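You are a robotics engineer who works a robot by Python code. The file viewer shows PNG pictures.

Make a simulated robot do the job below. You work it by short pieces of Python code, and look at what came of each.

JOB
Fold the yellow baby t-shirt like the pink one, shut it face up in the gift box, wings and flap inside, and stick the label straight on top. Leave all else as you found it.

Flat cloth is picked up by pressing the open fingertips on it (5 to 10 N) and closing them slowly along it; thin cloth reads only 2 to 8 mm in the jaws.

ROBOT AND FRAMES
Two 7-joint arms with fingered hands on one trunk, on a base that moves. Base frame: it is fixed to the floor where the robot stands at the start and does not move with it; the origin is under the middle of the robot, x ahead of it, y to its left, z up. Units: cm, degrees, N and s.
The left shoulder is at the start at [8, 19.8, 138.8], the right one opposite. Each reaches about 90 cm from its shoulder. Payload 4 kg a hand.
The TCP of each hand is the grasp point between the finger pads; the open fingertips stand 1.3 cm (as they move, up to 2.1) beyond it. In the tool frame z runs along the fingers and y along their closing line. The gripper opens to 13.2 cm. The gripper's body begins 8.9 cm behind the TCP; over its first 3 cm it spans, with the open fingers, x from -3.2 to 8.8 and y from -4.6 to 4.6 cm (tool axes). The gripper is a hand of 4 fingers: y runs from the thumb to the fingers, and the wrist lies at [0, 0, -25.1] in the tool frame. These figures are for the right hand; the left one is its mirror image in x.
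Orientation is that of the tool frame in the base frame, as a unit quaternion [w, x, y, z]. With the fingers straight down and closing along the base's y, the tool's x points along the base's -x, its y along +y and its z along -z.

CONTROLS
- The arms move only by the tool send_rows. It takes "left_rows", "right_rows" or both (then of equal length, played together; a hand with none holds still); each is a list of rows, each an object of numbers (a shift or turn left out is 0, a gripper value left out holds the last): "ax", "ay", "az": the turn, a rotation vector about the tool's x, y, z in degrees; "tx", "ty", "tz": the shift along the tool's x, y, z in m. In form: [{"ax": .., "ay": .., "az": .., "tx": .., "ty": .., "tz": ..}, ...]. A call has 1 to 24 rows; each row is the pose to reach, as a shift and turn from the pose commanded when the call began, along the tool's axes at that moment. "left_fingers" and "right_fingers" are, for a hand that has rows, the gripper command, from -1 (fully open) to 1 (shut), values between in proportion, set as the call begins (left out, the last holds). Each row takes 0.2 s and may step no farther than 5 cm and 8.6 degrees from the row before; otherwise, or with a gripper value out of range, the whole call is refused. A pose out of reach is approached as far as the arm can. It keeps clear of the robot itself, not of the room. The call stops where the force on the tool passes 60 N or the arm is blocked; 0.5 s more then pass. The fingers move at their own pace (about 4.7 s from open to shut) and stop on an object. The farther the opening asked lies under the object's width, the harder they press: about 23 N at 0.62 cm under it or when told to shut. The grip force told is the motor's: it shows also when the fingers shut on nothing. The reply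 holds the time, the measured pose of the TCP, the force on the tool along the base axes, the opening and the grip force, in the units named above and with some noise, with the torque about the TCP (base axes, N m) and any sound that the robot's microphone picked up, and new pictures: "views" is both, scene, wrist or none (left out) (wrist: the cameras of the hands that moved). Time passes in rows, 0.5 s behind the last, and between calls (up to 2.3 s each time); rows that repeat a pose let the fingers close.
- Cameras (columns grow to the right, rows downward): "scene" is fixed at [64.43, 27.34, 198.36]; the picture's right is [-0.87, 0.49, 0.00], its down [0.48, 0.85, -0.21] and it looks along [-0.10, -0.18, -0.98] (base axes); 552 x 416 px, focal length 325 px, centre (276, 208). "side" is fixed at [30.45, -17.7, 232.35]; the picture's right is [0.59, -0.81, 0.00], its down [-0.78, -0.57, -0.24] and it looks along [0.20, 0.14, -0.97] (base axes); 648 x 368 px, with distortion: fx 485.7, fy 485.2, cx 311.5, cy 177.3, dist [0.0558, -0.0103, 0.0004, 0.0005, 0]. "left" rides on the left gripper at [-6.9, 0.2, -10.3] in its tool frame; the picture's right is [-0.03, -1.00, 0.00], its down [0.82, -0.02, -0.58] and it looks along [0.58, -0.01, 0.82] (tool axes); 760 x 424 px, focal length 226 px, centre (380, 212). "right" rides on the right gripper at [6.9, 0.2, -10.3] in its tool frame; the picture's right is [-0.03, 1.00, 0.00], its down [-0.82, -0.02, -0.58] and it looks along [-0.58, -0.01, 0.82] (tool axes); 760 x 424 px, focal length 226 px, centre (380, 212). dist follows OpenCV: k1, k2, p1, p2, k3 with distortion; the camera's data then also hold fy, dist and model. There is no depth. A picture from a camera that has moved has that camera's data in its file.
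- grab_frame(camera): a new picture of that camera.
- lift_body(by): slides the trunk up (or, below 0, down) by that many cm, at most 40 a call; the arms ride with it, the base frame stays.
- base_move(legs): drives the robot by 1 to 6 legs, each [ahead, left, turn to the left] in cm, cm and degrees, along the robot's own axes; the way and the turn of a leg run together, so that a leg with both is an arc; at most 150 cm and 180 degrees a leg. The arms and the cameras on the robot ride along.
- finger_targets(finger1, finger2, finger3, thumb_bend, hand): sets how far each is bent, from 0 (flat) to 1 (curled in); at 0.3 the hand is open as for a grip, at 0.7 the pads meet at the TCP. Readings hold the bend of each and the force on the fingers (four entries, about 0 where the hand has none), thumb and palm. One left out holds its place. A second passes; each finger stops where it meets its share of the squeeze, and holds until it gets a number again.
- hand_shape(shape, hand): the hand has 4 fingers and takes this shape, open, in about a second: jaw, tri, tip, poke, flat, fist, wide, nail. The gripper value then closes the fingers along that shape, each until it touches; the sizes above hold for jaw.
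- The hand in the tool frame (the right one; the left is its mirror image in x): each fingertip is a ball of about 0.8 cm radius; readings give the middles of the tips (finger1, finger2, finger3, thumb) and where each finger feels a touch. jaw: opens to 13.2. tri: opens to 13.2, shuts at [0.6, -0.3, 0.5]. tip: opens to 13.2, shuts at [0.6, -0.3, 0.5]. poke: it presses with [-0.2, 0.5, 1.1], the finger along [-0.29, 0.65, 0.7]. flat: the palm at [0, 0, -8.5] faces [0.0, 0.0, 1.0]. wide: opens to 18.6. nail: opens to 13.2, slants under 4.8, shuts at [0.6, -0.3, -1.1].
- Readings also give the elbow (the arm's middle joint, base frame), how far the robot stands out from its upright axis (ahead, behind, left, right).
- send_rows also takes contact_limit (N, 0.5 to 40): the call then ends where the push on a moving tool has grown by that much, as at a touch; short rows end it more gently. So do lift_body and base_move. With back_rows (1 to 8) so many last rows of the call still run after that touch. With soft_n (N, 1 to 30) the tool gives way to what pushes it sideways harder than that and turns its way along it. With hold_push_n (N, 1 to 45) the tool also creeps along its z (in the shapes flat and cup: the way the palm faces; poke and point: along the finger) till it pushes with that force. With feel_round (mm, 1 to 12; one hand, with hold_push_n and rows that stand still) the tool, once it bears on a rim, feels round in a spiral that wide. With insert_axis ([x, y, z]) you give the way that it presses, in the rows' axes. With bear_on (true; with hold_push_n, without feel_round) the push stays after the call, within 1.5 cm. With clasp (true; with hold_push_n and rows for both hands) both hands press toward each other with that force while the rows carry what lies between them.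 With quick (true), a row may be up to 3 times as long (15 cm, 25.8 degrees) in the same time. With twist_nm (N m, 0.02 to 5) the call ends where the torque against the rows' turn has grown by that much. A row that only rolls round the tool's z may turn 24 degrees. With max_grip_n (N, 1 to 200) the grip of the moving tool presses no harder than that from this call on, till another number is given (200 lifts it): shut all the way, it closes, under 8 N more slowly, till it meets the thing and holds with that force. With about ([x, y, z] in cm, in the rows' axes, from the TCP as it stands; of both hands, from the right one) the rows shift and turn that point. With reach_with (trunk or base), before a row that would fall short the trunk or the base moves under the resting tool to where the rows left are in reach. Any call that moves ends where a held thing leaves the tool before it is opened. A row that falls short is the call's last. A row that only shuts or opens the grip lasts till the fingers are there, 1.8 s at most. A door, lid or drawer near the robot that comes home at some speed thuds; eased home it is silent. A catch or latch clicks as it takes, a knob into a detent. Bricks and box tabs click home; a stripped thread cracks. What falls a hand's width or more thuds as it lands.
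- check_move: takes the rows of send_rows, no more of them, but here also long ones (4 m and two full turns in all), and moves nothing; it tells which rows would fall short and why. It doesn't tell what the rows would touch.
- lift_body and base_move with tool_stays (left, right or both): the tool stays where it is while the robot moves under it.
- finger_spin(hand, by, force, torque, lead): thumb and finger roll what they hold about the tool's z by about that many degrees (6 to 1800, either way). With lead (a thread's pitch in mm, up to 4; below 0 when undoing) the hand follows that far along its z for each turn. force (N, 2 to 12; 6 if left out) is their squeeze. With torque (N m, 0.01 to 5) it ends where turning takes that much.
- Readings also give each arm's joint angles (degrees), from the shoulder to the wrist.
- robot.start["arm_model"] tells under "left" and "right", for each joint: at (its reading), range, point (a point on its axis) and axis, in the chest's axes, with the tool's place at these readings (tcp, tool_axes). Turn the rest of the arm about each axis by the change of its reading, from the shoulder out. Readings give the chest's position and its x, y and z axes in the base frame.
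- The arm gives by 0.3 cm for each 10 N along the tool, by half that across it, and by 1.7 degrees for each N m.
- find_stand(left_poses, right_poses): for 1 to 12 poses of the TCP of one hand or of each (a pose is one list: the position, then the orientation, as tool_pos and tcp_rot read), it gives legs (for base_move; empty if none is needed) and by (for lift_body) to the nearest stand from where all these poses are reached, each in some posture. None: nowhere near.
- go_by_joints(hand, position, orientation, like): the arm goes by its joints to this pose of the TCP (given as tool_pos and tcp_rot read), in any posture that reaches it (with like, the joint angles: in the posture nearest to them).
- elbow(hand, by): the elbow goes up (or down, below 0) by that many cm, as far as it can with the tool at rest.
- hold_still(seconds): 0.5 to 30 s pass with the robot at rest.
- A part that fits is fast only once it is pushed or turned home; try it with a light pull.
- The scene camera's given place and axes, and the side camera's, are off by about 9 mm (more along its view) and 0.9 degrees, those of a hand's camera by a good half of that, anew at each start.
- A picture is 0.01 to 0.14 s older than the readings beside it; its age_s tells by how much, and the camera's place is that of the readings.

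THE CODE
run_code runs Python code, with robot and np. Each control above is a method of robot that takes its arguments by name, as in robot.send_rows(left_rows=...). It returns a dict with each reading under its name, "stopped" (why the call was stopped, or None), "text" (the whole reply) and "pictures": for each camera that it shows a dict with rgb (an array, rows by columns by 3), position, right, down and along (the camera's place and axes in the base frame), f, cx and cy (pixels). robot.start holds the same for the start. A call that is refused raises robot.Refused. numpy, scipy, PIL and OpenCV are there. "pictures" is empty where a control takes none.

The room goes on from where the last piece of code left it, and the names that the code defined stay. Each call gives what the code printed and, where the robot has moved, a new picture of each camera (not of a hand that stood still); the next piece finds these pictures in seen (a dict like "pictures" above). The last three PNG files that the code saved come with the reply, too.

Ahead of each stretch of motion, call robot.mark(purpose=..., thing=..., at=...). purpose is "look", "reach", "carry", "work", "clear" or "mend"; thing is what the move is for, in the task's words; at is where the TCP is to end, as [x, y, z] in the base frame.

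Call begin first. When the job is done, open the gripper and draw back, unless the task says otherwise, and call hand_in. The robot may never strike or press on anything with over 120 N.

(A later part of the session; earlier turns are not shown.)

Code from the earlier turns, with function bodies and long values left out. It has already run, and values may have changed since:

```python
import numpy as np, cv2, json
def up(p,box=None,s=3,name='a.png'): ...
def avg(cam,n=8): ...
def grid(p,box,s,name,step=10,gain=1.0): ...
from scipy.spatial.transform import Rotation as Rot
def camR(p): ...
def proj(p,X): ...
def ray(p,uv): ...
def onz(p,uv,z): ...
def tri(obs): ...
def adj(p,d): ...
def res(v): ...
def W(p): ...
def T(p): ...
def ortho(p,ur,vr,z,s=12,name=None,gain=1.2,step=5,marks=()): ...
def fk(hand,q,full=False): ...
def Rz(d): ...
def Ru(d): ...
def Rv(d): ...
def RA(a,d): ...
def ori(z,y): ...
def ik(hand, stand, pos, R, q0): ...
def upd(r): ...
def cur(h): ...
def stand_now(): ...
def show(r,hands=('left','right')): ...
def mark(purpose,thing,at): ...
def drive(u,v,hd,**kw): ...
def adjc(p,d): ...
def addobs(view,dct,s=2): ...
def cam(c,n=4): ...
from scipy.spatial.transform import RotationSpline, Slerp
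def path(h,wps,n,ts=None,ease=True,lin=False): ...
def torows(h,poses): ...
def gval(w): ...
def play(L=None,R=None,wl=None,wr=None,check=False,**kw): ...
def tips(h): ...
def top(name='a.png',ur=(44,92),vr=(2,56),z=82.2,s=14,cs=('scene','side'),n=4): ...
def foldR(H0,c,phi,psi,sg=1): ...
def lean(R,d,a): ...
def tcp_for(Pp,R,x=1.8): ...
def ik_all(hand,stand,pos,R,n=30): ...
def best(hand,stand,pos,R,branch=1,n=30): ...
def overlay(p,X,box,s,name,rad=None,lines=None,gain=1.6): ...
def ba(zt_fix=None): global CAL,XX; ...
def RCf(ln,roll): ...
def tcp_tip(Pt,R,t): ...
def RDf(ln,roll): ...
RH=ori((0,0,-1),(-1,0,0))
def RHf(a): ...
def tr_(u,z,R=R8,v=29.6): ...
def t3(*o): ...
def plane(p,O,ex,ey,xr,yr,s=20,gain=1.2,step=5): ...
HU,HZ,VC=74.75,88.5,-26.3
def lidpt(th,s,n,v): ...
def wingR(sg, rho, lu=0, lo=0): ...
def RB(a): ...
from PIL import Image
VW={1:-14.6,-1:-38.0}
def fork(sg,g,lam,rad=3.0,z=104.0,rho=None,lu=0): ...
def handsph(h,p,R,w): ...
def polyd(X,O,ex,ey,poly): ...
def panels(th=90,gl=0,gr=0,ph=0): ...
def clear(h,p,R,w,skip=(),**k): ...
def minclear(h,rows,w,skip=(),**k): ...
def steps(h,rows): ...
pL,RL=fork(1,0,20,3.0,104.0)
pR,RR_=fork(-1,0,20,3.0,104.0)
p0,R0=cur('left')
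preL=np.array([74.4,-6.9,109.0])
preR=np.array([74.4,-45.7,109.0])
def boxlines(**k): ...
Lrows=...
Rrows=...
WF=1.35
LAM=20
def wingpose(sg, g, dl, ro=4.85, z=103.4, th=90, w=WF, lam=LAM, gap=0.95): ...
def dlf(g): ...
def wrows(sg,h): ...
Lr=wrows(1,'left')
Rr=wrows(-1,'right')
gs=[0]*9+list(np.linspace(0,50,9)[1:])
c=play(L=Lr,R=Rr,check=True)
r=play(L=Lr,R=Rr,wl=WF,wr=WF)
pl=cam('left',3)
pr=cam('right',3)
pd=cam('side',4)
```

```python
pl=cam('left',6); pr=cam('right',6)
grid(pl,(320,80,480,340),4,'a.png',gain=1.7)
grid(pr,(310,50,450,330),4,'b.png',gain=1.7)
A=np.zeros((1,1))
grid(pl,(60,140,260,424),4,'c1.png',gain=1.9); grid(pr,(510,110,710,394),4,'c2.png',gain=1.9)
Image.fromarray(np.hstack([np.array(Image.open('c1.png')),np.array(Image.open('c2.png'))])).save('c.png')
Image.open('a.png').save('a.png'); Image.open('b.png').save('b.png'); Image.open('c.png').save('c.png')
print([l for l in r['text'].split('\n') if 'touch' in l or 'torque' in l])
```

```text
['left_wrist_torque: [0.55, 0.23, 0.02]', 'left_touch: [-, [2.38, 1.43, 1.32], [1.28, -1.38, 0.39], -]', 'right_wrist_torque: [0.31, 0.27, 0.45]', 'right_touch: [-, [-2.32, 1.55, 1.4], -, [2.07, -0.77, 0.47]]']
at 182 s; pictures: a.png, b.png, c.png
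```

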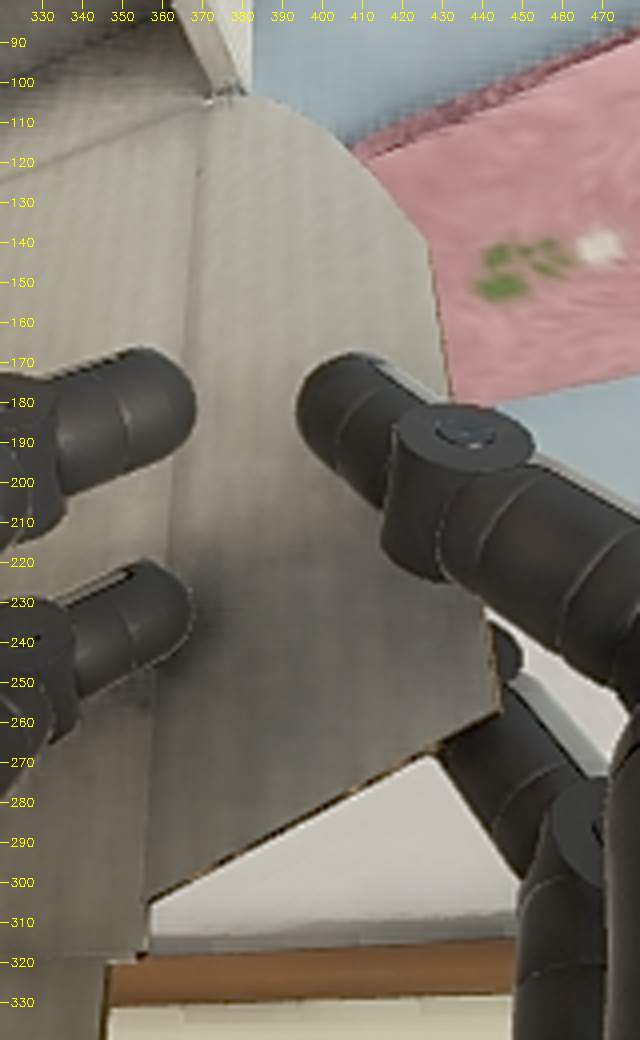

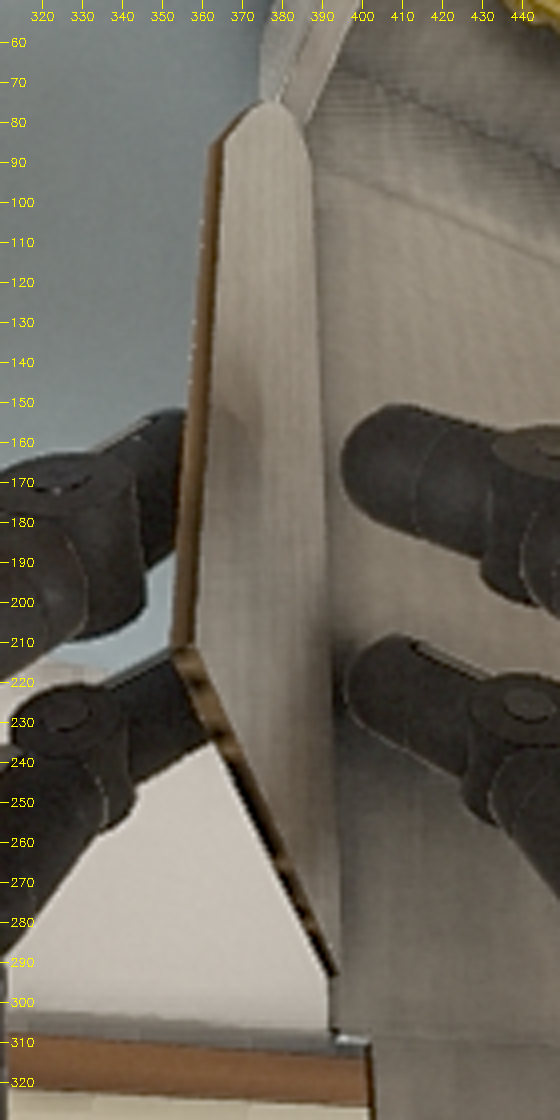

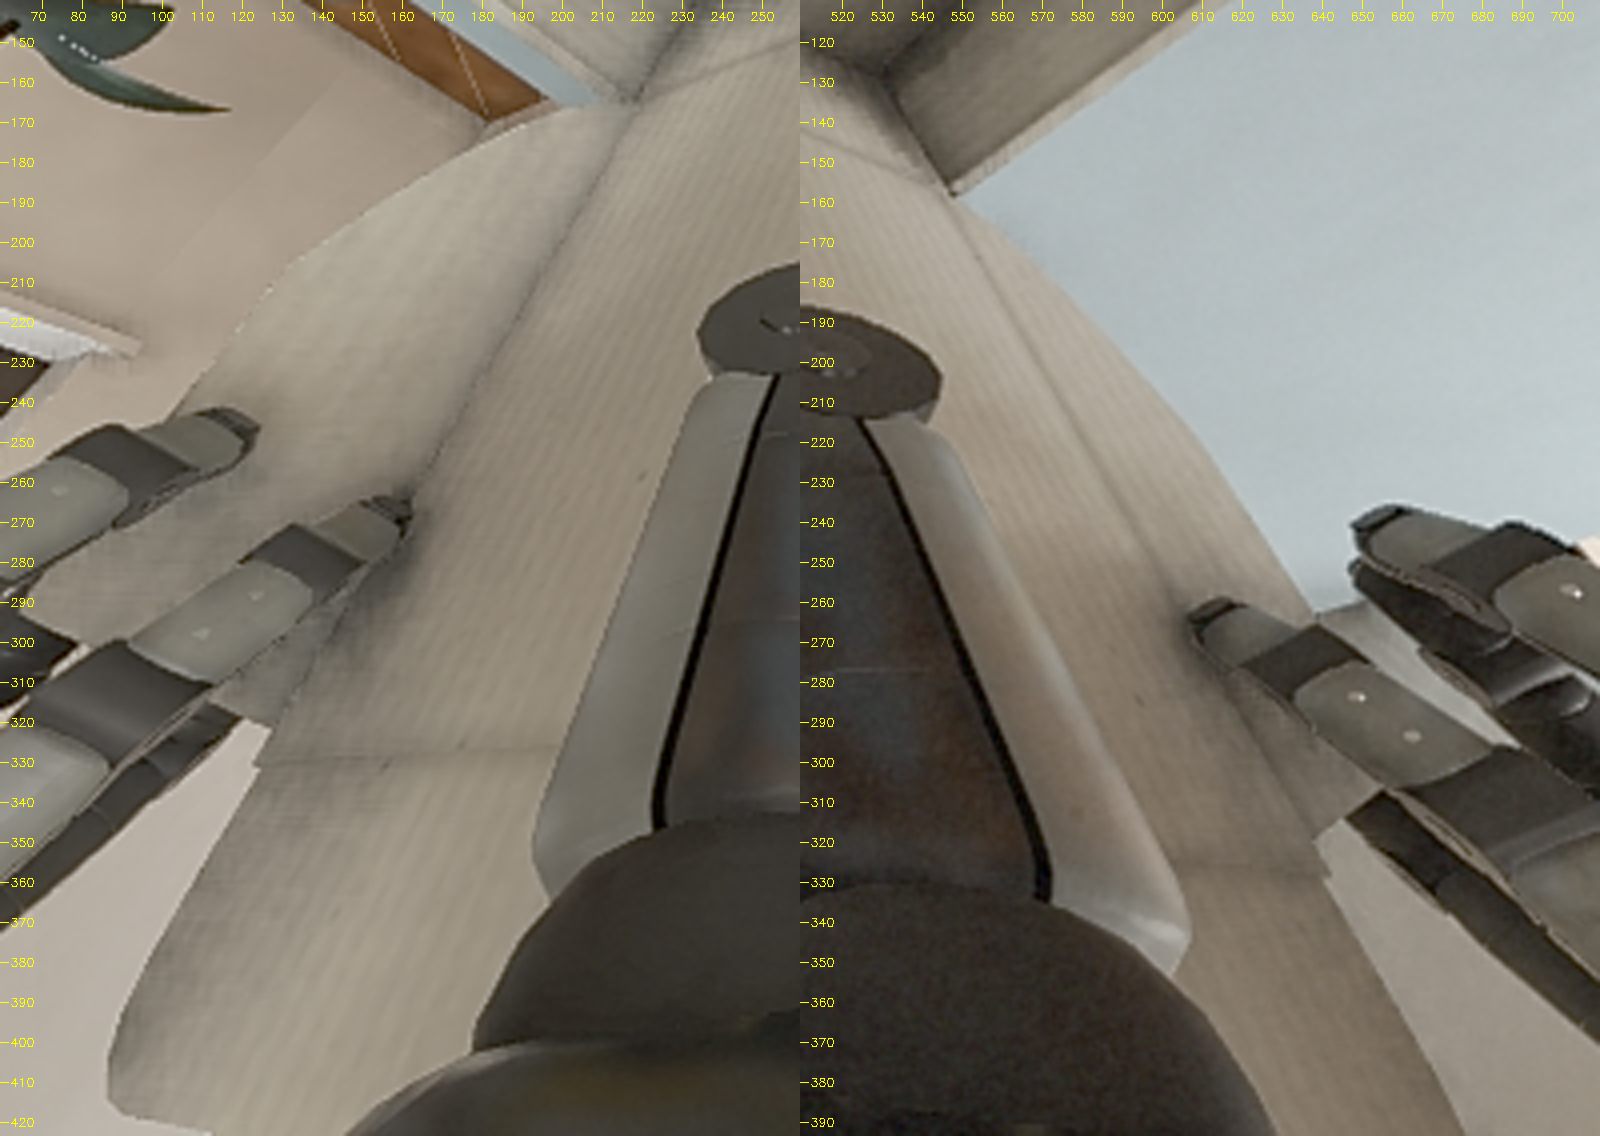

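```python
o=0.5
P_={}
for nm,a,b in [('Ltop',(355.5,318.5),(641.5,328.5)),('Lroot',(356.3,305),(637.5,319.5)),('Rtop',(123.3,331),(392.5,307.5)),('Rroot',(127,321),(393.7,293)),('Lh',(371.5,104.5),(547.5,158.5)),('Rh',(218,165.5),(385.5,89))]:
    P_[nm]=t3((pl,np.array(a)+o),(pr,np.array(b)+o)); print(nm,P_[nm])
def onzT(p,uv,z): return T(onz(p,np.array(uv)+0.5,z))
for z in(106.5,107,107.5,108): print(z,onzT(pl,(444.5,257),z),onzT(pr,(355.5,211),z))
for z in(96,97,98): print(z,onzT(pl,(426.5,139),z),onzT(pr,(363.5,87),z))
print(T(pl['position']),T(pr['position']))
# contact points
for h,t in(('left',[2.38,1.43,1.32]),('left',[1.28,-1.38,0.39]),('right',[-2.32,1.55,1.4]),('right',[2.07,-0.77,0.47])):
    p,R=cur(h); print(h,p+R@np.array(t))
```

```text
Ltop (array([ 74.34, -14.99, 109.5 ]), [np.float64(0.3), np.float64(0.2)])
Lroot (array([ 74.26, -14.96, 108.82]), [np.float64(0.4), np.float64(0.3)])
Rtop (array([ 74.41, -38.45, 109.51]), [np.float64(0.3), np.float64(0.4)])
Rroot (array([ 74.25, -38.42, 108.77]), [np.float64(0.4), np.float64(0.6)])
Lh (array([ 73.78, -14.8 ,  89.16]), [np.float64(0.4), np.float64(0.4)])
Rh (array([ 73.93, -38.58,  88.89]), [np.float64(0.1), np.float64(0.2)])
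106.5 [ 74.77  -9.87 106.5 ] [ 71.01 -41.71 106.5 ]
107 [ 73.6   -9.74 107.  ] [ 70.3  -41.91 107.  ]
107.5 [ 72.44  -9.61 107.5 ] [ 69.6  -42.12 107.5 ]
108 [ 71.27  -9.48 108.  ] [ 68.89 -42.32 108.  ]
96 [74.83 -9.9  96.  ] [ 71.12 -41.68  96.  ]
97 [74.05 -9.81 97.  ] [ 70.63 -41.82  97.  ]
98 [73.26 -9.72 98.  ] [ 70.14 -41.96  98.  ]
[ 62.51  -8.5  111.74] [ 63.33 -43.91 111.94]
left [ 74.21 -15.1  104.04]
left [ 74.15 -11.98 104.54]
right [ 74.16 -37.33 103.96]
right [ 71.08 -41.28 103.31]
at 182 s; pictures: none, as the robot has not moved
```

```python
VW={1:-14.98,-1:-38.43}; HU=74.6
def panels(th=90,gl=0,gr=0,ph=0):
    t=np.radians(th); s=np.array([-np.cos(t),0,np.sin(t)]); n=np.array([-np.sin(t),0,-np.cos(t)]); ev=np.array([0,1.,0]); D=np.array([0,-0.4,0])
    H=np.array([HU,0,HZ]); P={}
    P['lid']=(H,s,ev,[(0,VW[-1]),(21,VW[-1]),(21,VW[1]),(0,VW[1])],0.15)
    for k,sg,g in(('wl',1,gl),('wr',-1,gr)):
        g=np.radians(g); P[k]=(H+ev*VW[sg],s,sg*ev*np.cos(g)+n*np.sin(g),[(0.5,0),(1.2,1.5),(4.5,3.9),(8.5,5.3),(18.5,5.3),(20.3,0)],0.15)
    f=np.radians(ph); P['flap']=(H+21*s,s*np.cos(f)+n*np.sin(f),ev,[(0,VW[-1]+0.4),(5.8,VW[-1]+0.4),(5.8,VW[1]-0.4),(0,VW[1]-0.4)],0.15)
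    eu=np.array([1.,0,0]); ez=np.array([0,0,1.]); vc=(VW[1]+VW[-1])/2; du=HU-74.75
    for k,v in(('sl',vc+12.47),('sr',vc-12.47)): P[k]=(np.array([du,v,0.]),eu,ez,[(53.8,82),(74.4,82),(74.4,88.03),(53.8,88.03)],0.48)
    for k,u in(('fw',53.5),('bw',74.75)): P[k]=(np.array([u+du,vc,0.]),ev,ez,[(-12.7,82),(12.7,82),(12.7,88.35),(-12.7,88.35)],0.15)
    P['table']=(np.array([0,0,82.05]),eu,ev,[(48,-50.6),(105,-50.6),(105,73.8),(48,73.8)],0)
    return P
p0,R0=cur('left'); ri=p0+R0@np.array([1.8,-(WF/2+0.8),0.47]); print(ri)
Lr=[]
N=10
for k in range(1,N+1):
    s=k/N; rho=65.5+(2-65.5)*s; R=Rz(rho)@lean(RH,(0,1),20)
    b=np.array([ri[0]+(75.75-ri[0])*min(1,s*1.3),ri[1]+0.55*np.sin(min(1,s*1.3)*np.pi/2),ri[2]])
    Lr.append((tcp_tip(b,R,(1.8,-(WF/2+0.8),0.47)),R))
pe,Re=wingpose(1,2,6,ro=4.4,gap=1.25)
pa,Ra=Lr[-1]
for s in(0.25,0.55,0.85,1): Lr.append((pa+(pe-pa)*s,Slerp([0,1],Rot.from_matrix([Ra,Re]))(s*s).as_matrix()))
for p,R in Lr:
    X,rad,lab=handsph('left',p,R,WF); O,ex,ey,poly,t=panels(gl=3)['wl']; d=polyd(X,O,ex,ey,poly)-rad-t
    print(np.round(p,2),[(lab[i][1:],float(round(d[i],2))) for i in range(len(X)) if lab[i][0]=='tip'],round(d.min(),2),clear('left',p,R,WF,gl=3)['lid'])
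Rr=[]
for k in range(1,15):
    s=min(1,k/7); g=50-20*s; Rr.append(wingpose(-1,g,15.5-4*s,ro=4.42,gap=0.95+0.1*s))
print(Rr[0][0],cur('right')[0])
print(steps('left',Lr),steps('right',Rr))
c=play(L=Lr,R=Rr,check=True)
```

```text
[ 74.66 -12.11 104.64]
[ 72.45 -12.31 104.47] [((1, 1), 0.34), ((1, -1), -0.6), ((-1, 1), 3.15), ((-1, -1), 1.5)] -0.6 (0.44, ('tip', 1, 1))
[ 72.57 -11.95 104.47] [((1, 1), 0.45), ((1, -1), -0.45), ((-1, 1), 3.04), ((-1, -1), 1.13)] -0.45 (0.67, ('tip', 1, 1))
[ 72.72 -11.59 104.47] [((1, 1), 0.54), ((1, -1), -0.3), ((-1, 1), 2.87), ((-1, -1), 0.76)] -0.3 (0.92, ('tip', 1, 1))
[ 72.9  -11.24 104.47] [((1, 1), 0.61), ((1, -1), -0.15), ((-1, 1), 2.65), ((-1, -1), 0.45)] -0.15 (1.18, ('tip', 1, 1))
[ 73.11 -10.92 104.47] [((1, 1), 0.64), ((1, -1), -0.01), ((-1, 1), 2.37), ((-1, -1), 0.25)] -0.01 (1.44, ('tip', 1, 1))
[ 73.35 -10.63 104.47] [((1, 1), 0.65), ((1, -1), 0.14), ((-1, 1), 2.05), ((-1, -1), 0.21)] 0.14 (1.7, ('tip', 1, 1))
[ 73.61 -10.37 104.47] [((1, 1), 0.63), ((1, -1), 0.28), ((-1, 1), 1.7), ((-1, -1), 0.33)] 0.28 (1.96, ('tip', 1, 1))
[ 73.85 -10.14 104.47] [((1, 1), 0.61), ((1, -1), 0.38), ((-1, 1), 1.43), ((-1, -1), 0.56)] 0.38 (2.22, ('tip', 1, 1))
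[ 74.02  -9.94 104.47] [((1, 1), 0.66), ((1, -1), 0.38), ((-1, 1), 1.29), ((-1, -1), 0.8)] 0.38 (2.53, ('tip', 1, 1))
[ 74.21  -9.76 104.47] [((1, 1), 0.67), ((1, -1), 0.38), ((-1, 1), 1.21), ((-1, -1), 1.05)] 0.38 (2.66, ('tip', 1, -1))
[ 74.27 -10.38 104.47] [((1, 1), 0.63), ((1, -1), 0.42), ((-1, 1), 0.82), ((-1, -1), 0.68)] 0.42 (2.11, ('tip', 1, -1))
[ 74.34 -11.13 104.46] [((1, 1), 0.56), ((1, -1), 0.49), ((-1, 1), 0.6), ((-1, -1), 0.45)] 0.45 (1.54, ('tip', 1, -1))
[ 74.41 -11.89 104.46] [((1, 1), 0.44), ((1, -1), 0.61), ((-1, 1), 0.64), ((-1, -1), 0.41)] 0.41 (0.86, ('tip', 1, 1))
[ 74.45 -12.26 104.46] [((1, 1), 0.37), ((1, -1), 0.67), ((-1, 1), 0.66), ((-1, -1), 0.38)] 0.37 (0.57, ('tip', 1, 1))
[ 72.68 -40.12 104.46] [ 72.38 -39.84 104.47]
(np.float64(0.75), np.float64(6.35)) (np.float64(0.41), np.float64(3.43))
check: every row is in reach
left fingertips at the last pose, as now bent (base frame): [[69.7, -23.7, 103.3], [69.6, -27.1, 104.6], [72.8, -27.3, 104.5], [72.6, -23.7, 103.3]]
right fingertips at the last pose, as now bent (base frame): [[62.7, -52.8, 103.4], [65.3, -50.6, 104.5], [67.2, -53.1, 104.6], [64.5, -55.1, 103.3]]
at 182 s; pictures: scene, side
```

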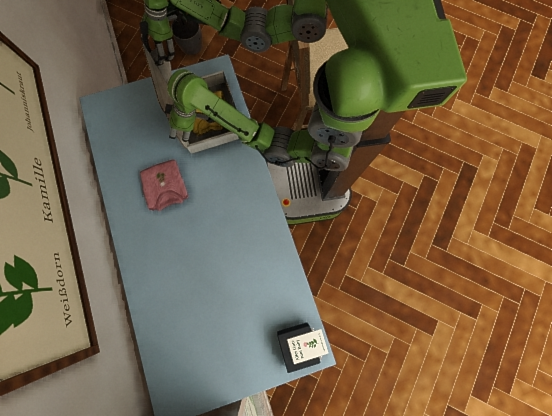

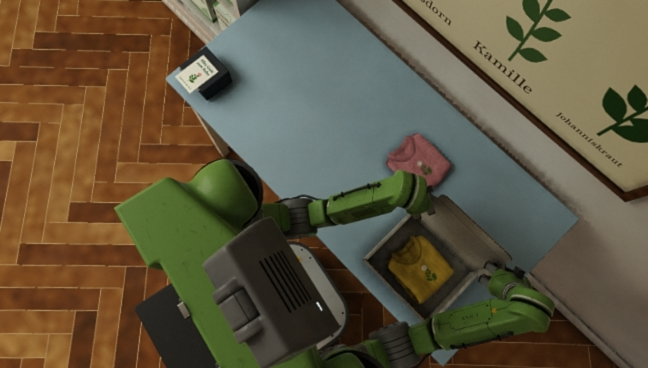

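```python
Lr=[]
for k in range(1,N+1):
    s=k/N; rho=65.5+(2-65.5)*s; R=Rz(rho)@lean(RH,(0,1),20)
    b=np.array([ri[0]+(75.75-ri[0])*min(1,s*1.5),ri[1]+0.85*np.sin(min(1,s*1.5)*np.pi/2),ri[2]])
    Lr.append((tcp_tip(b,R,(1.8,-(WF/2+0.8),0.47)),R))
pa,Ra=Lr[-1]
for s in(0.25,0.55,0.85,1): Lr.append((pa+(pe-pa)*s,Slerp([0,1],Rot.from_matrix([Ra,Re]))(s*s).as_matrix()))
d0=cur('right')[0]-wingpose(-1,50,15.5,ro=4.42)[0]
Rr=[]
for k in range(1,15):
    s=min(1,k/7); g=50-20*s; p,R=wingpose(-1,g,15.5-4*s,ro=4.42,gap=0.95+0.1*s); Rr.append((p+d0*(1-s),R))
c=play(L=Lr,R=Rr,check=True)
if 'short' not in c['text']:
    mark('mend','left wing of the gift box',Lr[-1][0])
    r=play(L=Lr,R=Rr)
    print([l for l in r['text'].split('\n') if 'touch' in l or 'torque' in l])
    pl=cam('left',3); pr=cam('right',3); pd=cam('side',4)
    overlay(pl,None,(130,0,630,424),2,'a.png',lines=boxlines(gl=3,gr=30))
    overlay(pr,None,(130,0,630,424),2,'b.png',lines=boxlines(gl=3,gr=30))
    overlay(pd,None,(350,160,560,340),5,'c.png',lines=boxlines(gl=3,gr=30))
```

```text
check: every row is in reach
left fingertips at the last pose, as now bent (base frame): [[69.7, -23.7, 103.3], [69.6, -27.1, 104.6], [72.8, -27.3, 104.5], [72.6, -23.7, 103.3]]
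right fingertips at the last pose, as now bent (base frame): [[62.7, -52.8, 103.4], [65.3, -50.6, 104.5], [67.2, -53.1, 104.6], [64.5, -55.1, 103.3]]
t 185.2 stopped None
left pos [ 74.47 -12.31 104.39] z [ 0.04 -0.34 -0.94] y [-0.99 -0.14  0.  ] F [ 1.15 -1.32  2.8 ] w 1.27 gf 0.0 ff [0.0, 0.0, 0.0, 0.0, 0.0, 0.1] q [-12  -2  55  73 134 153 -24]
right pos [ 73.25 -40.68 104.4 ] z [ 0.22  0.26 -0.94] y [-0.75  0.66  0.  ] F [ 1.56 -0.23 -0.5 ] w 1.4 gf 0.1 ff [0.0, 0.2, 0.0, 0.1, 0.3, 0.0] q [ 17  -1  64  57 139 150 -38]
['left_wrist_torque: [0.59, 0.34, -0.23]', 'right_wrist_torque: [-0.04, 0.22, 0.15]']
at 185 s; pictures: scene, right, left, side, a.png, b.png, c.png
```

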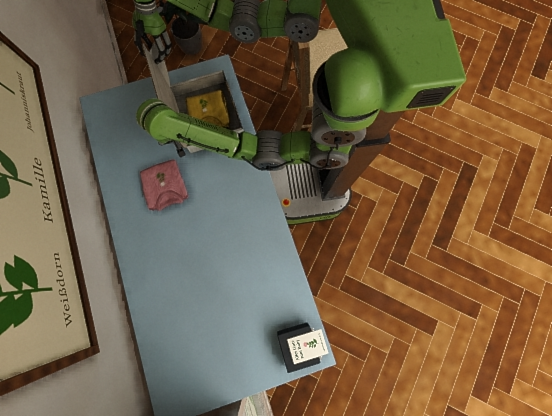

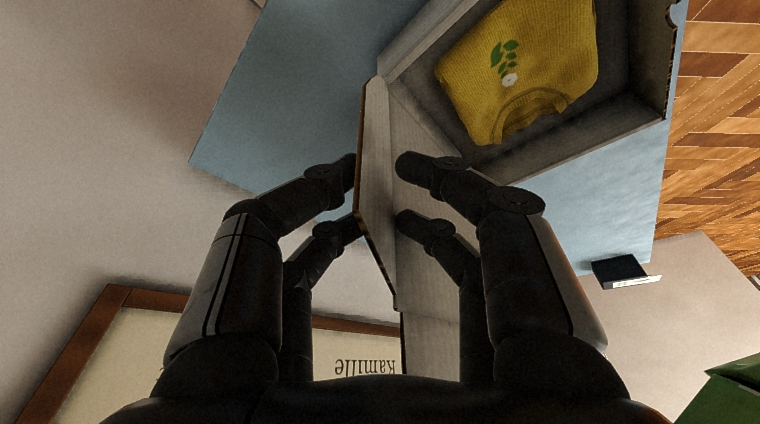

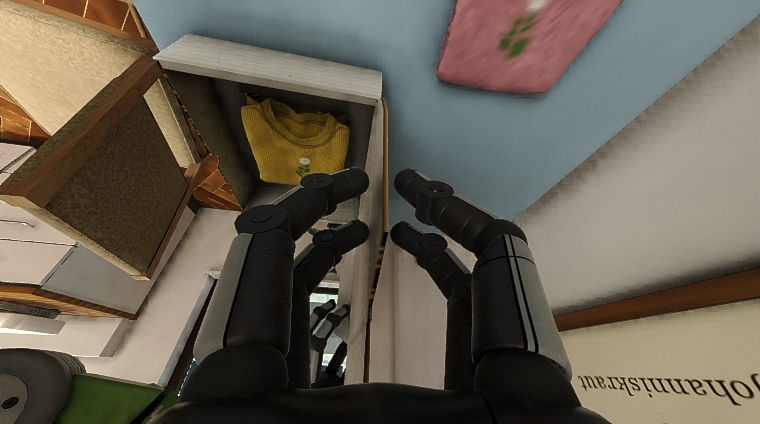

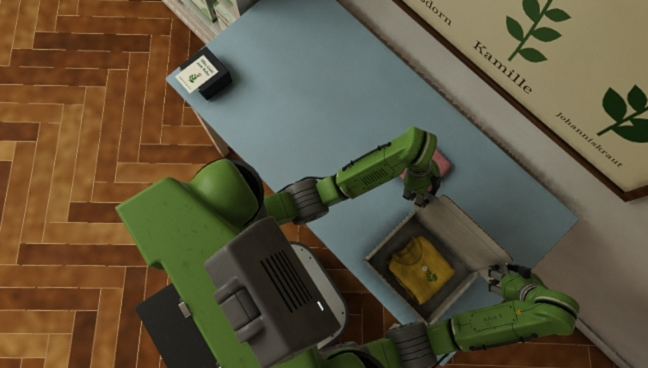

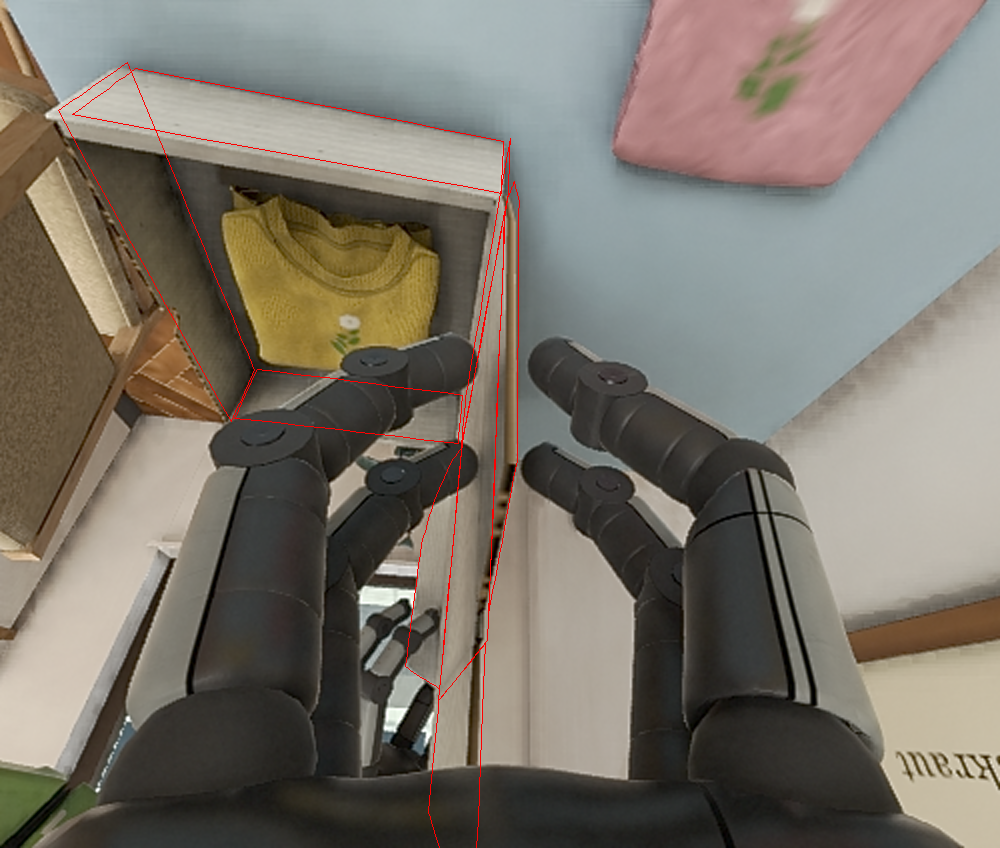

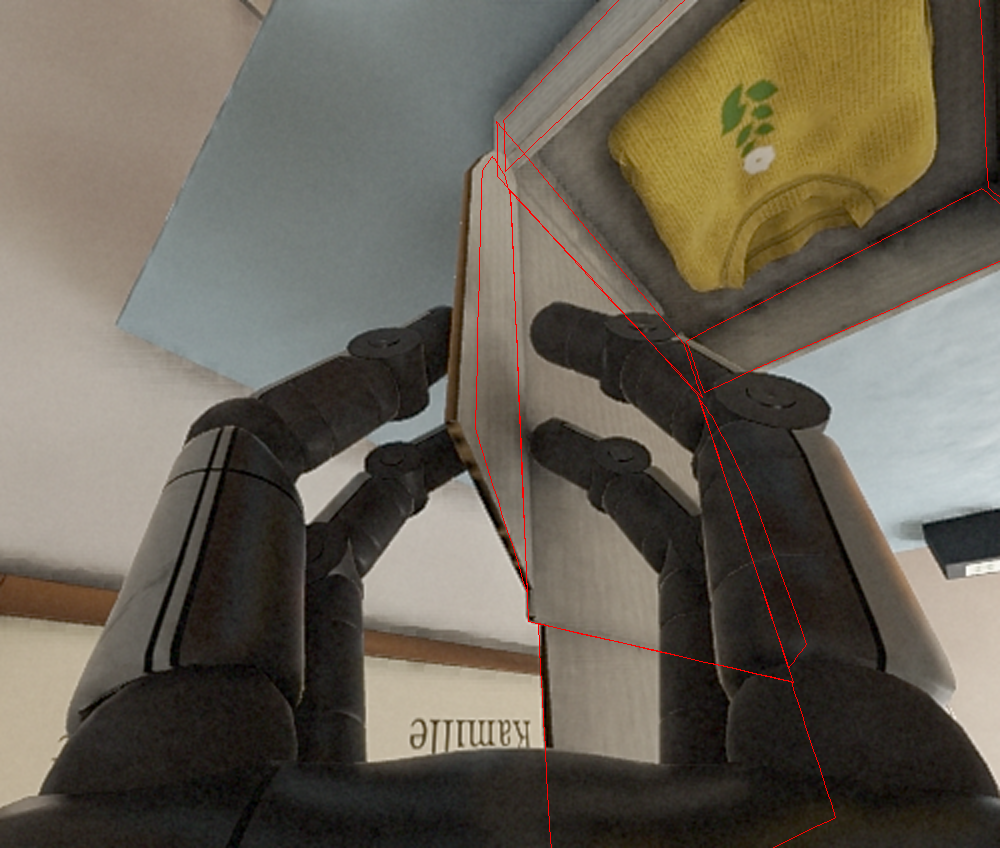

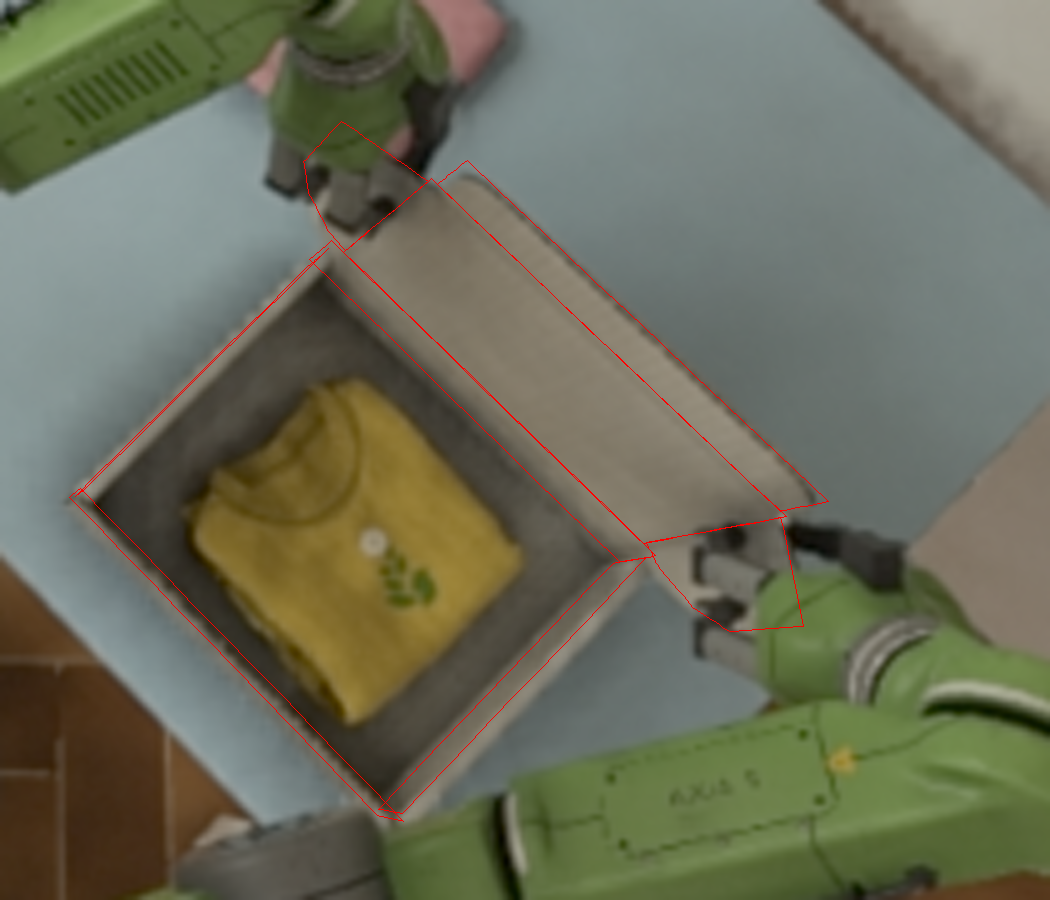

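```python
HU=74.5
def dlf(g): return float(np.interp(g,[0,55,90],[16.5,16.5,4.0]))
def lamf(g): return float(np.interp(g,[0,50,90],[20,20,24]))
gL=[3,3.5,8,14,21,28,35,42,49,56,63,70,76,82,87,90]
gR=[24,24.5,28,34,41,48,53,57,61,65,70,75,80,84,88,90]
Lr=[wingpose(1,g,dlf(g) if i>0 else 11,ro=4.42,gap=0.92 if i>0 else 1.1,lam=lamf(g)) for i,g in enumerate(gL)]
Rr=[wingpose(-1,g,dlf(g),ro=4.42,gap=0.92,lam=lamf(g)) for g in gR]
print(Lr[0][0],cur('left')[0],Rr[0][0],cur('right')[0])
print(steps('left',Lr),steps('right',Rr))
for (p,R),g in zip(Lr,gL): o=clear('left',p,R,WF,gl=g); print(g,o['lid'],o['flap'][0],o['wl'])
c=play(L=Lr,R=Rr,check=True)
if 'short' not in c['text'] and max(steps('left',Lr)[1],steps('right',Rr)[1])<8.5:
    mark('work','wings of the gift box',Lr[-1][0])
    r=play(L=Lr,R=Rr)
    print([l for l in r['text'].split('\n') if 'touch' in l or 'torque' in l])
    pl=cam('left',3); pr=cam('right',3); pd=cam('side',4)
    overlay(pl,None,(130,0,630,424),2,'a.png',lines=boxlines(gl=90,gr=90))
    overlay(pr,None,(130,0,630,424),2,'b.png',lines=boxlines(gl=90,gr=90))
    overlay(pd,None,(350,160,560,340),5,'c.png',lines=boxlines(gl=90,gr=90))
```

```text
[ 74.31 -12.35 104.46] [ 74.47 -12.31 104.39] [ 73.42 -40.72 104.46] [ 73.25 -40.68 104.4 ]
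(np.float64(0.4), np.float64(7.0)) (np.float64(0.31), np.float64(7.0))
3 (0.32, ('tip', 1, 1)) 3.05 (0.15, ('tip', -1, -1))
3.5 (0.06, ('tip', 1, 1)) 2.92 (-0.03, ('tip', -1, -1))
8 (0.06, ('tip', 1, 1)) 2.91 (-0.03, ('tip', -1, -1))
14 (0.06, ('tip', 1, 1)) 2.9 (-0.03, ('tip', -1, -1))
21 (0.06, ('tip', 1, 1)) 2.88 (-0.03, ('tip', -1, -1))
28 (0.05, ('tip', 1, 1)) 2.84 (-0.03, ('tip', -1, -1))
35 (0.02, ('tip', 1, 1)) 2.71 (-0.03, ('tip', -1, -1))
42 (-0.02, ('tip', 1, 1)) 2.55 (-0.03, ('tip', -1, -1))
49 (-0.07, ('tip', 1, 1)) 2.34 (-0.03, ('tip', -1, -1))
56 (-0.1, ('tip', 1, 1)) 2.12 (-0.03, ('tip', -1, -1))
63 (-0.01, ('tip', 1, 1)) 2.06 (-0.03, ('tip', -1, -1))
70 (0.04, ('tip', 1, 1)) 1.95 (-0.03, ('tip', -1, -1))
76 (0.06, ('tip', 1, 1)) 1.82 (-0.03, ('tip', -1, -1))
82 (0.05, ('tip', 1, 1)) 1.66 (-0.03, ('tip', -1, -1))
87 (0.01, ('tip', 1, 1)) 1.49 (-0.03, ('tip', -1, -1))
90 (-0.02, ('tip', 1, 1)) 1.36 (-0.03, ('tip', -1, -1))
check: every row is in reach
left fingertips at the last pose, as now bent (base frame): [[66.2, -29.2, 103.4], [69.5, -29.6, 104.9], [69.8, -26.7, 104.9], [66.4, -26.3, 103.4]]
right fingertips at the last pose, as now bent (base frame): [[62.7, -48.3, 103.4], [65.9, -49.1, 104.9], [65.2, -52.0, 104.9], [62.0, -51.2, 103.4]]
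t 188.9 stopped None
left pos [ 71.72 -15.41 104.58] z [ 0.41  0.03 -0.91] y [ 0.08 -1.    0.  ] F [0.15 1.45 2.  ] w 1.38 gf 0.1 ff [0.0, 0.1, 0.0, 0.0, 3.2, 0.0] q [-37   0  41  91  95 153  66]
right pos [ 71.59 -38.12 104.57] z [ 0.4  -0.03 -0.91] y [ 0.08  1.   -0.  ] F [ 1.31 -5.05  0.2 ] w 1.4 gf 0.0 ff [0.0, 1.7, 0.0, 0.1, 3.0, 0.0] q [  7 -12  52  92 132 139  26]
['left_wrist_torque: [0.7, 0.24, 0.06]', 'left_touch: [-, -, -, [-1.87, -0.89, 0.47]]', 'right_wrist_torque: [0.12, 0.12, 0.22]', 'right_touch: [-, [-2.26, 1.26, 1.28], -, [1.89, -0.76, 0.49]]']
at 189 s; pictures: scene, right, left, side, a.png, b.png, c.png
```

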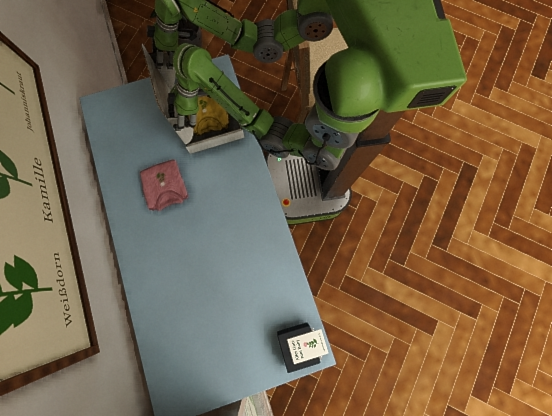

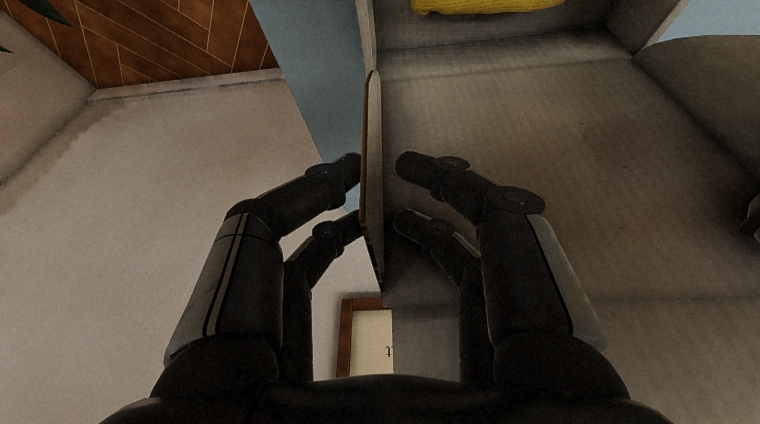

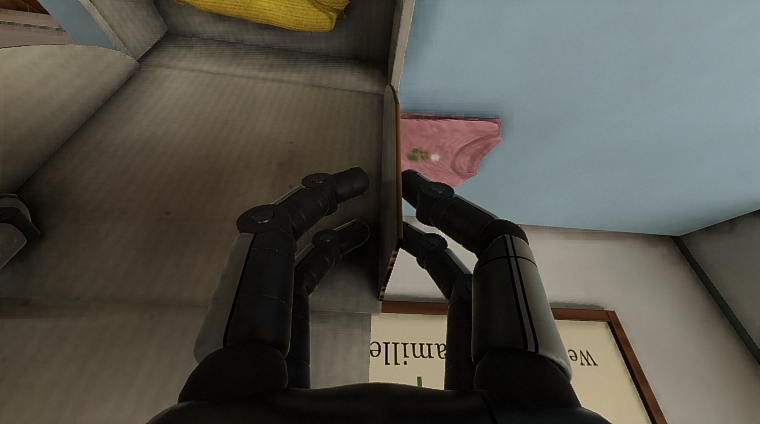

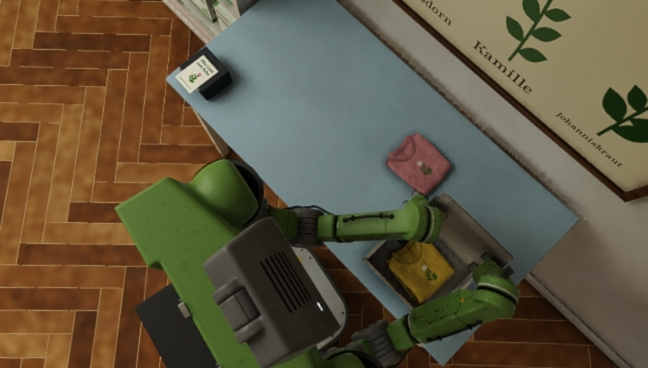

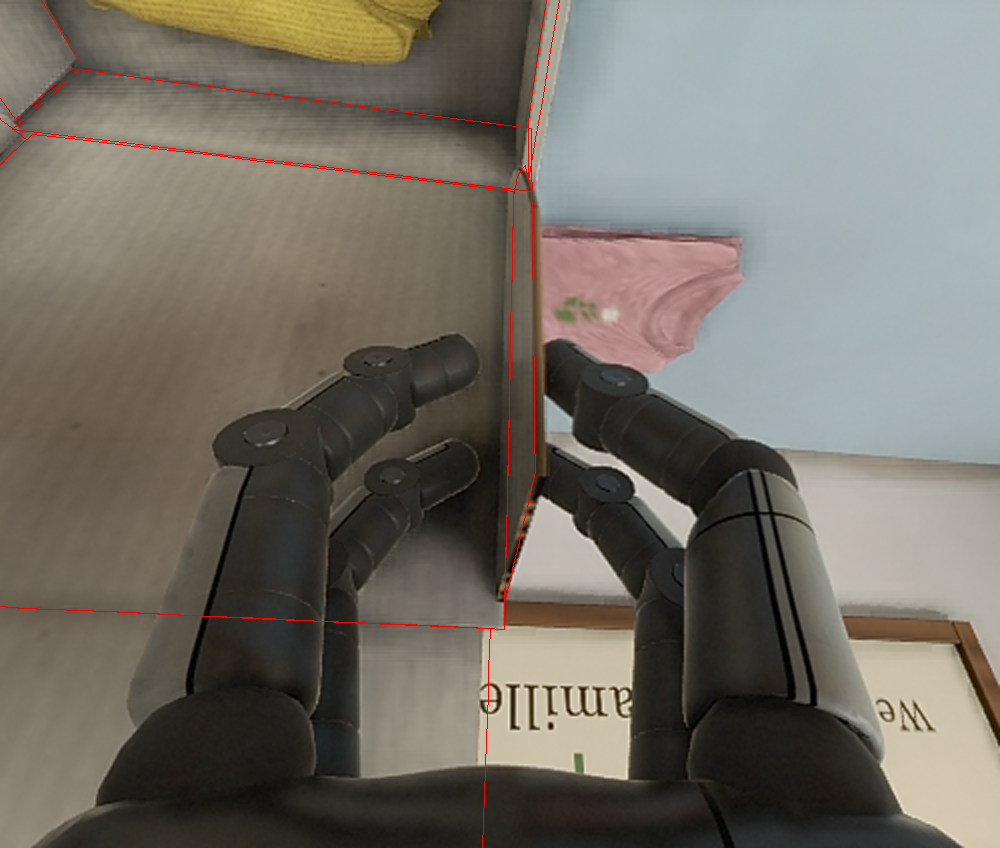

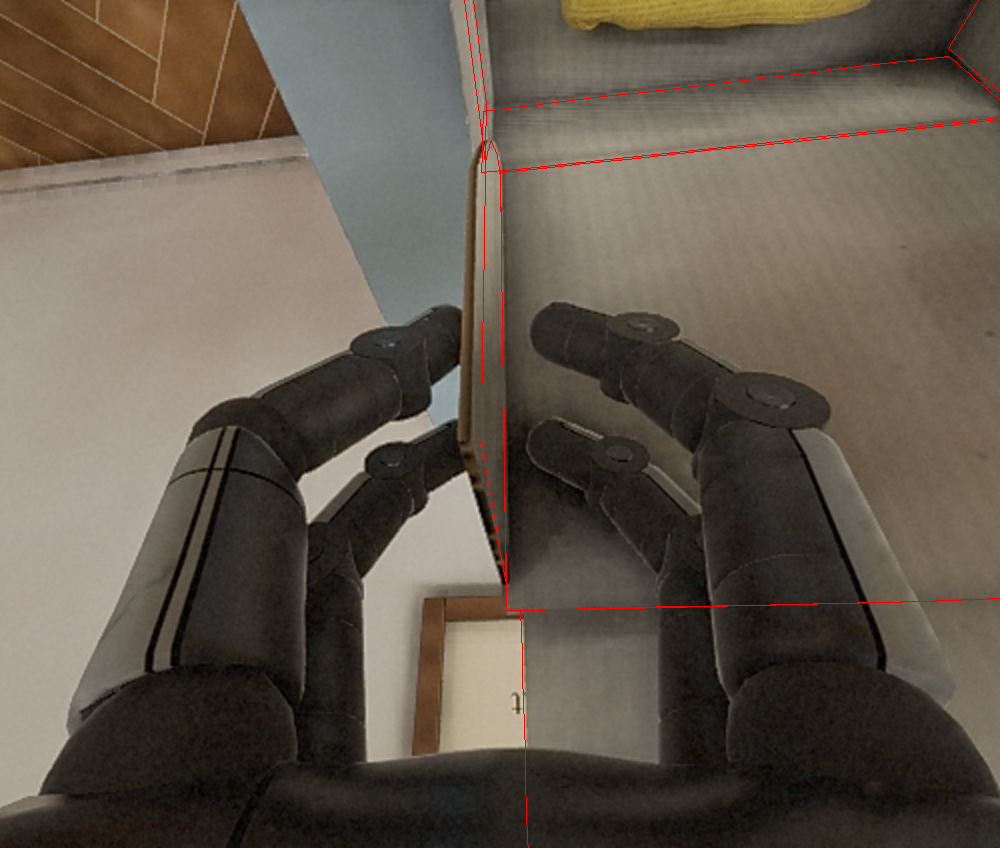

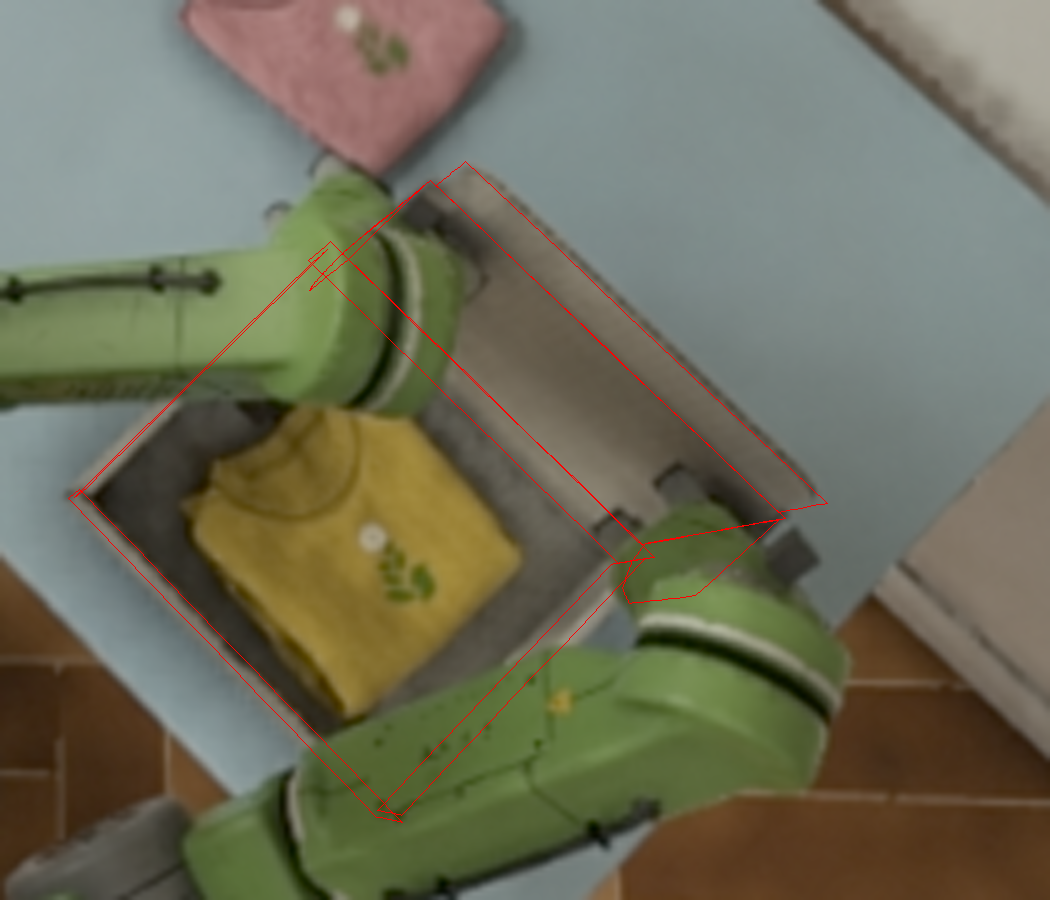

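```python
def wingpose2(sg,g,rho,ri=4.3,z=104.85,gap=0.92,lam=24,w=WF):
    R=Rz(sg*rho)@lean(RH,(0,sg),lam)
    d=Rz(sg*g)@np.array([0,sg,0.]); nf=Rz(sg*g)@np.array([-1,0,0.])
    b=np.array([HU,VW[sg],z])+ri*d-gap*nf
    return tcp_tip(b,R,(1.8*sg,-(w/2+0.8),0.47)),R
HU=74.55
def back(sg):
    rows=[wingpose(sg,g,4,ro=4.45,gap=0.92,lam=24) for g in(87,81,75,69,63.5)]
    rows.append(wingpose(sg,62,3,ro=4.6,gap=1.3,lam=24))
    for ri_,rho in((1.9,65),(2.8,65.5),(3.7,67),(4.3,69)): rows.append(wingpose2(sg,62,rho,ri=ri_,gap=1.42))
    return rows
Lr=back(1); Rr=back(-1); print(steps('left',Lr),steps('right',Rr))
for (p,R),g in zip(Lr,[87,81,75,69,63.5,62,62,62,62,62]):
    X,rad,lab=handsph('left',p,R,WF); O,ex,ey,poly,t=panels(gl=g)['wl']; d=polyd(X,O,ex,ey,poly)-rad-t
    print(np.round(p,2),[(lab[i][1:],float(round(d[i],2))) for i in range(len(X)) if lab[i][0]=='tip'],round(d.min(),2),clear('left',p,R,WF,gl=g)['lid'])
c=play(L=Lr,R=Rr,check=True)
if 'short' not in c['text'] and max(steps('left',Lr)[1],steps('right',Rr)[1])<8.5:
    mark('work','wings of the gift box',Lr[-1][0])
    r=play(L=Lr,R=Rr)
    print([l for l in r['text'].split('\n') if 'touch' in l or 'torque' in l])
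    pl=cam('left',4); pr=cam('right',4); pd=cam('side',4)
    overlay(pl,None,(130,0,630,424),2,'a.png',lines=boxlines(gl=62,gr=62))
    overlay(pr,None,(130,0,630,424),2,'b.png',lines=boxlines(gl=62,gr=62))
    overlay(pd,None,(350,160,560,340),5,'c.png',lines=boxlines(gl=62,gr=62))
```

```text
(np.float64(0.89), np.float64(6.0)) (np.float64(0.89), np.float64(6.0))
[ 71.63 -15.28 104.56] [((1, 1), 0.84), ((1, -1), 0.2), ((-1, 1), 1.07), ((-1, -1), -0.03)] -0.03 (0.11, ('tip', 1, 1))
[ 71.62 -14.97 104.56] [((1, 1), 0.84), ((1, -1), 0.2), ((-1, 1), 1.07), ((-1, -1), -0.03)] -0.03 (0.28, ('tip', 1, 1))
[ 71.63 -14.66 104.56] [((1, 1), 0.84), ((1, -1), 0.2), ((-1, 1), 1.07), ((-1, -1), -0.03)] -0.03 (0.44, ('tip', 1, 1))
[ 71.68 -14.36 104.56] [((1, 1), 0.84), ((1, -1), 0.2), ((-1, 1), 1.07), ((-1, -1), -0.03)] -0.03 (0.59, ('tip', 1, 1))
[ 71.76 -14.09 104.56] [((1, 1), 0.84), ((1, -1), 0.2), ((-1, 1), 1.07), ((-1, -1), -0.03)] -0.03 (0.69, ('tip', 1, -1))
[ 71.79 -13.62 104.56] [((1, 1), 0.52), ((1, -1), 0.52), ((-1, 1), 0.7), ((-1, -1), 0.35)] 0.35 (0.77, ('tip', 1, 1))
[ 71.25 -13.4  104.55] [((1, 1), 0.58), ((1, -1), 0.47), ((-1, 1), 0.75), ((-1, -1), 0.3)] 0.3 (1.31, ('tip', 1, 1))
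[ 70.46 -12.99 104.55] [((1, 1), 0.57), ((1, -1), 0.47), ((-1, 1), 0.88), ((-1, -1), 0.5)] 0.47 (2.08, ('tip', 1, 1))
[ 69.68 -12.63 104.55] [((1, 1), 0.57), ((1, -1), 0.47), ((-1, 1), 1.35), ((-1, -1), 1.07)] 0.47 (2.81, ('tip', 1, 1))
[ 69.18 -12.43 104.55] [((1, 1), 0.56), ((1, -1), 0.47), ((-1, 1), 1.75), ((-1, -1), 1.53)] 0.47 (3.27, ('tip', 1, 1))
check: every row is in reach
left fingertips at the last pose, as now bent (base frame): [[63.8, -25.0, 103.4], [66.6, -26.7, 104.9], [68.2, -24.3, 104.8], [65.3, -22.6, 103.4]]
right fingertips at the last pose, as now bent (base frame): [[59.2, -51.3, 103.4], [62.4, -50.8, 104.9], [63.0, -53.6, 104.8], [59.7, -54.3, 103.4]]
t 191.7 stopped None
left pos [ 69.12 -12.47 104.58] z [ 0.38 -0.15 -0.91] y [-0.36 -0.93  0.01] F [ 0.45 -1.95  2.8 ] w 1.38 gf 0.0 ff [0.0, 0.9, 0.0, 0.0, 0.5, 0.1] q [-30 -11  44 104 112 148  44]
right pos [ 69.13 -40.87 104.57] z [ 0.38  0.15 -0.91] y [-0.36  0.93  0.  ] F [1.31 0.03 0.6 ] w 1.38 gf 0.1 ff [0.1, 1.1, 0.0, 0.0, 0.5, 0.0] q [ 20 -13  58  84 142 146  -9]
['left_wrist_torque: [0.68, 0.17, 0.11]', 'left_touch: [-, [2.09, 0.84, 0.71], -, [-1.78, -0.77, 0.56]]', 'right_wrist_torque: [0.15, 0.25, 0.1]', 'right_touch: [-, [-2.09, 1.1, 0.75], -, [1.71, -0.88, 0.53]]']
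at 192 s; pictures: scene, right, left, side, a.png, b.png, c.png
```

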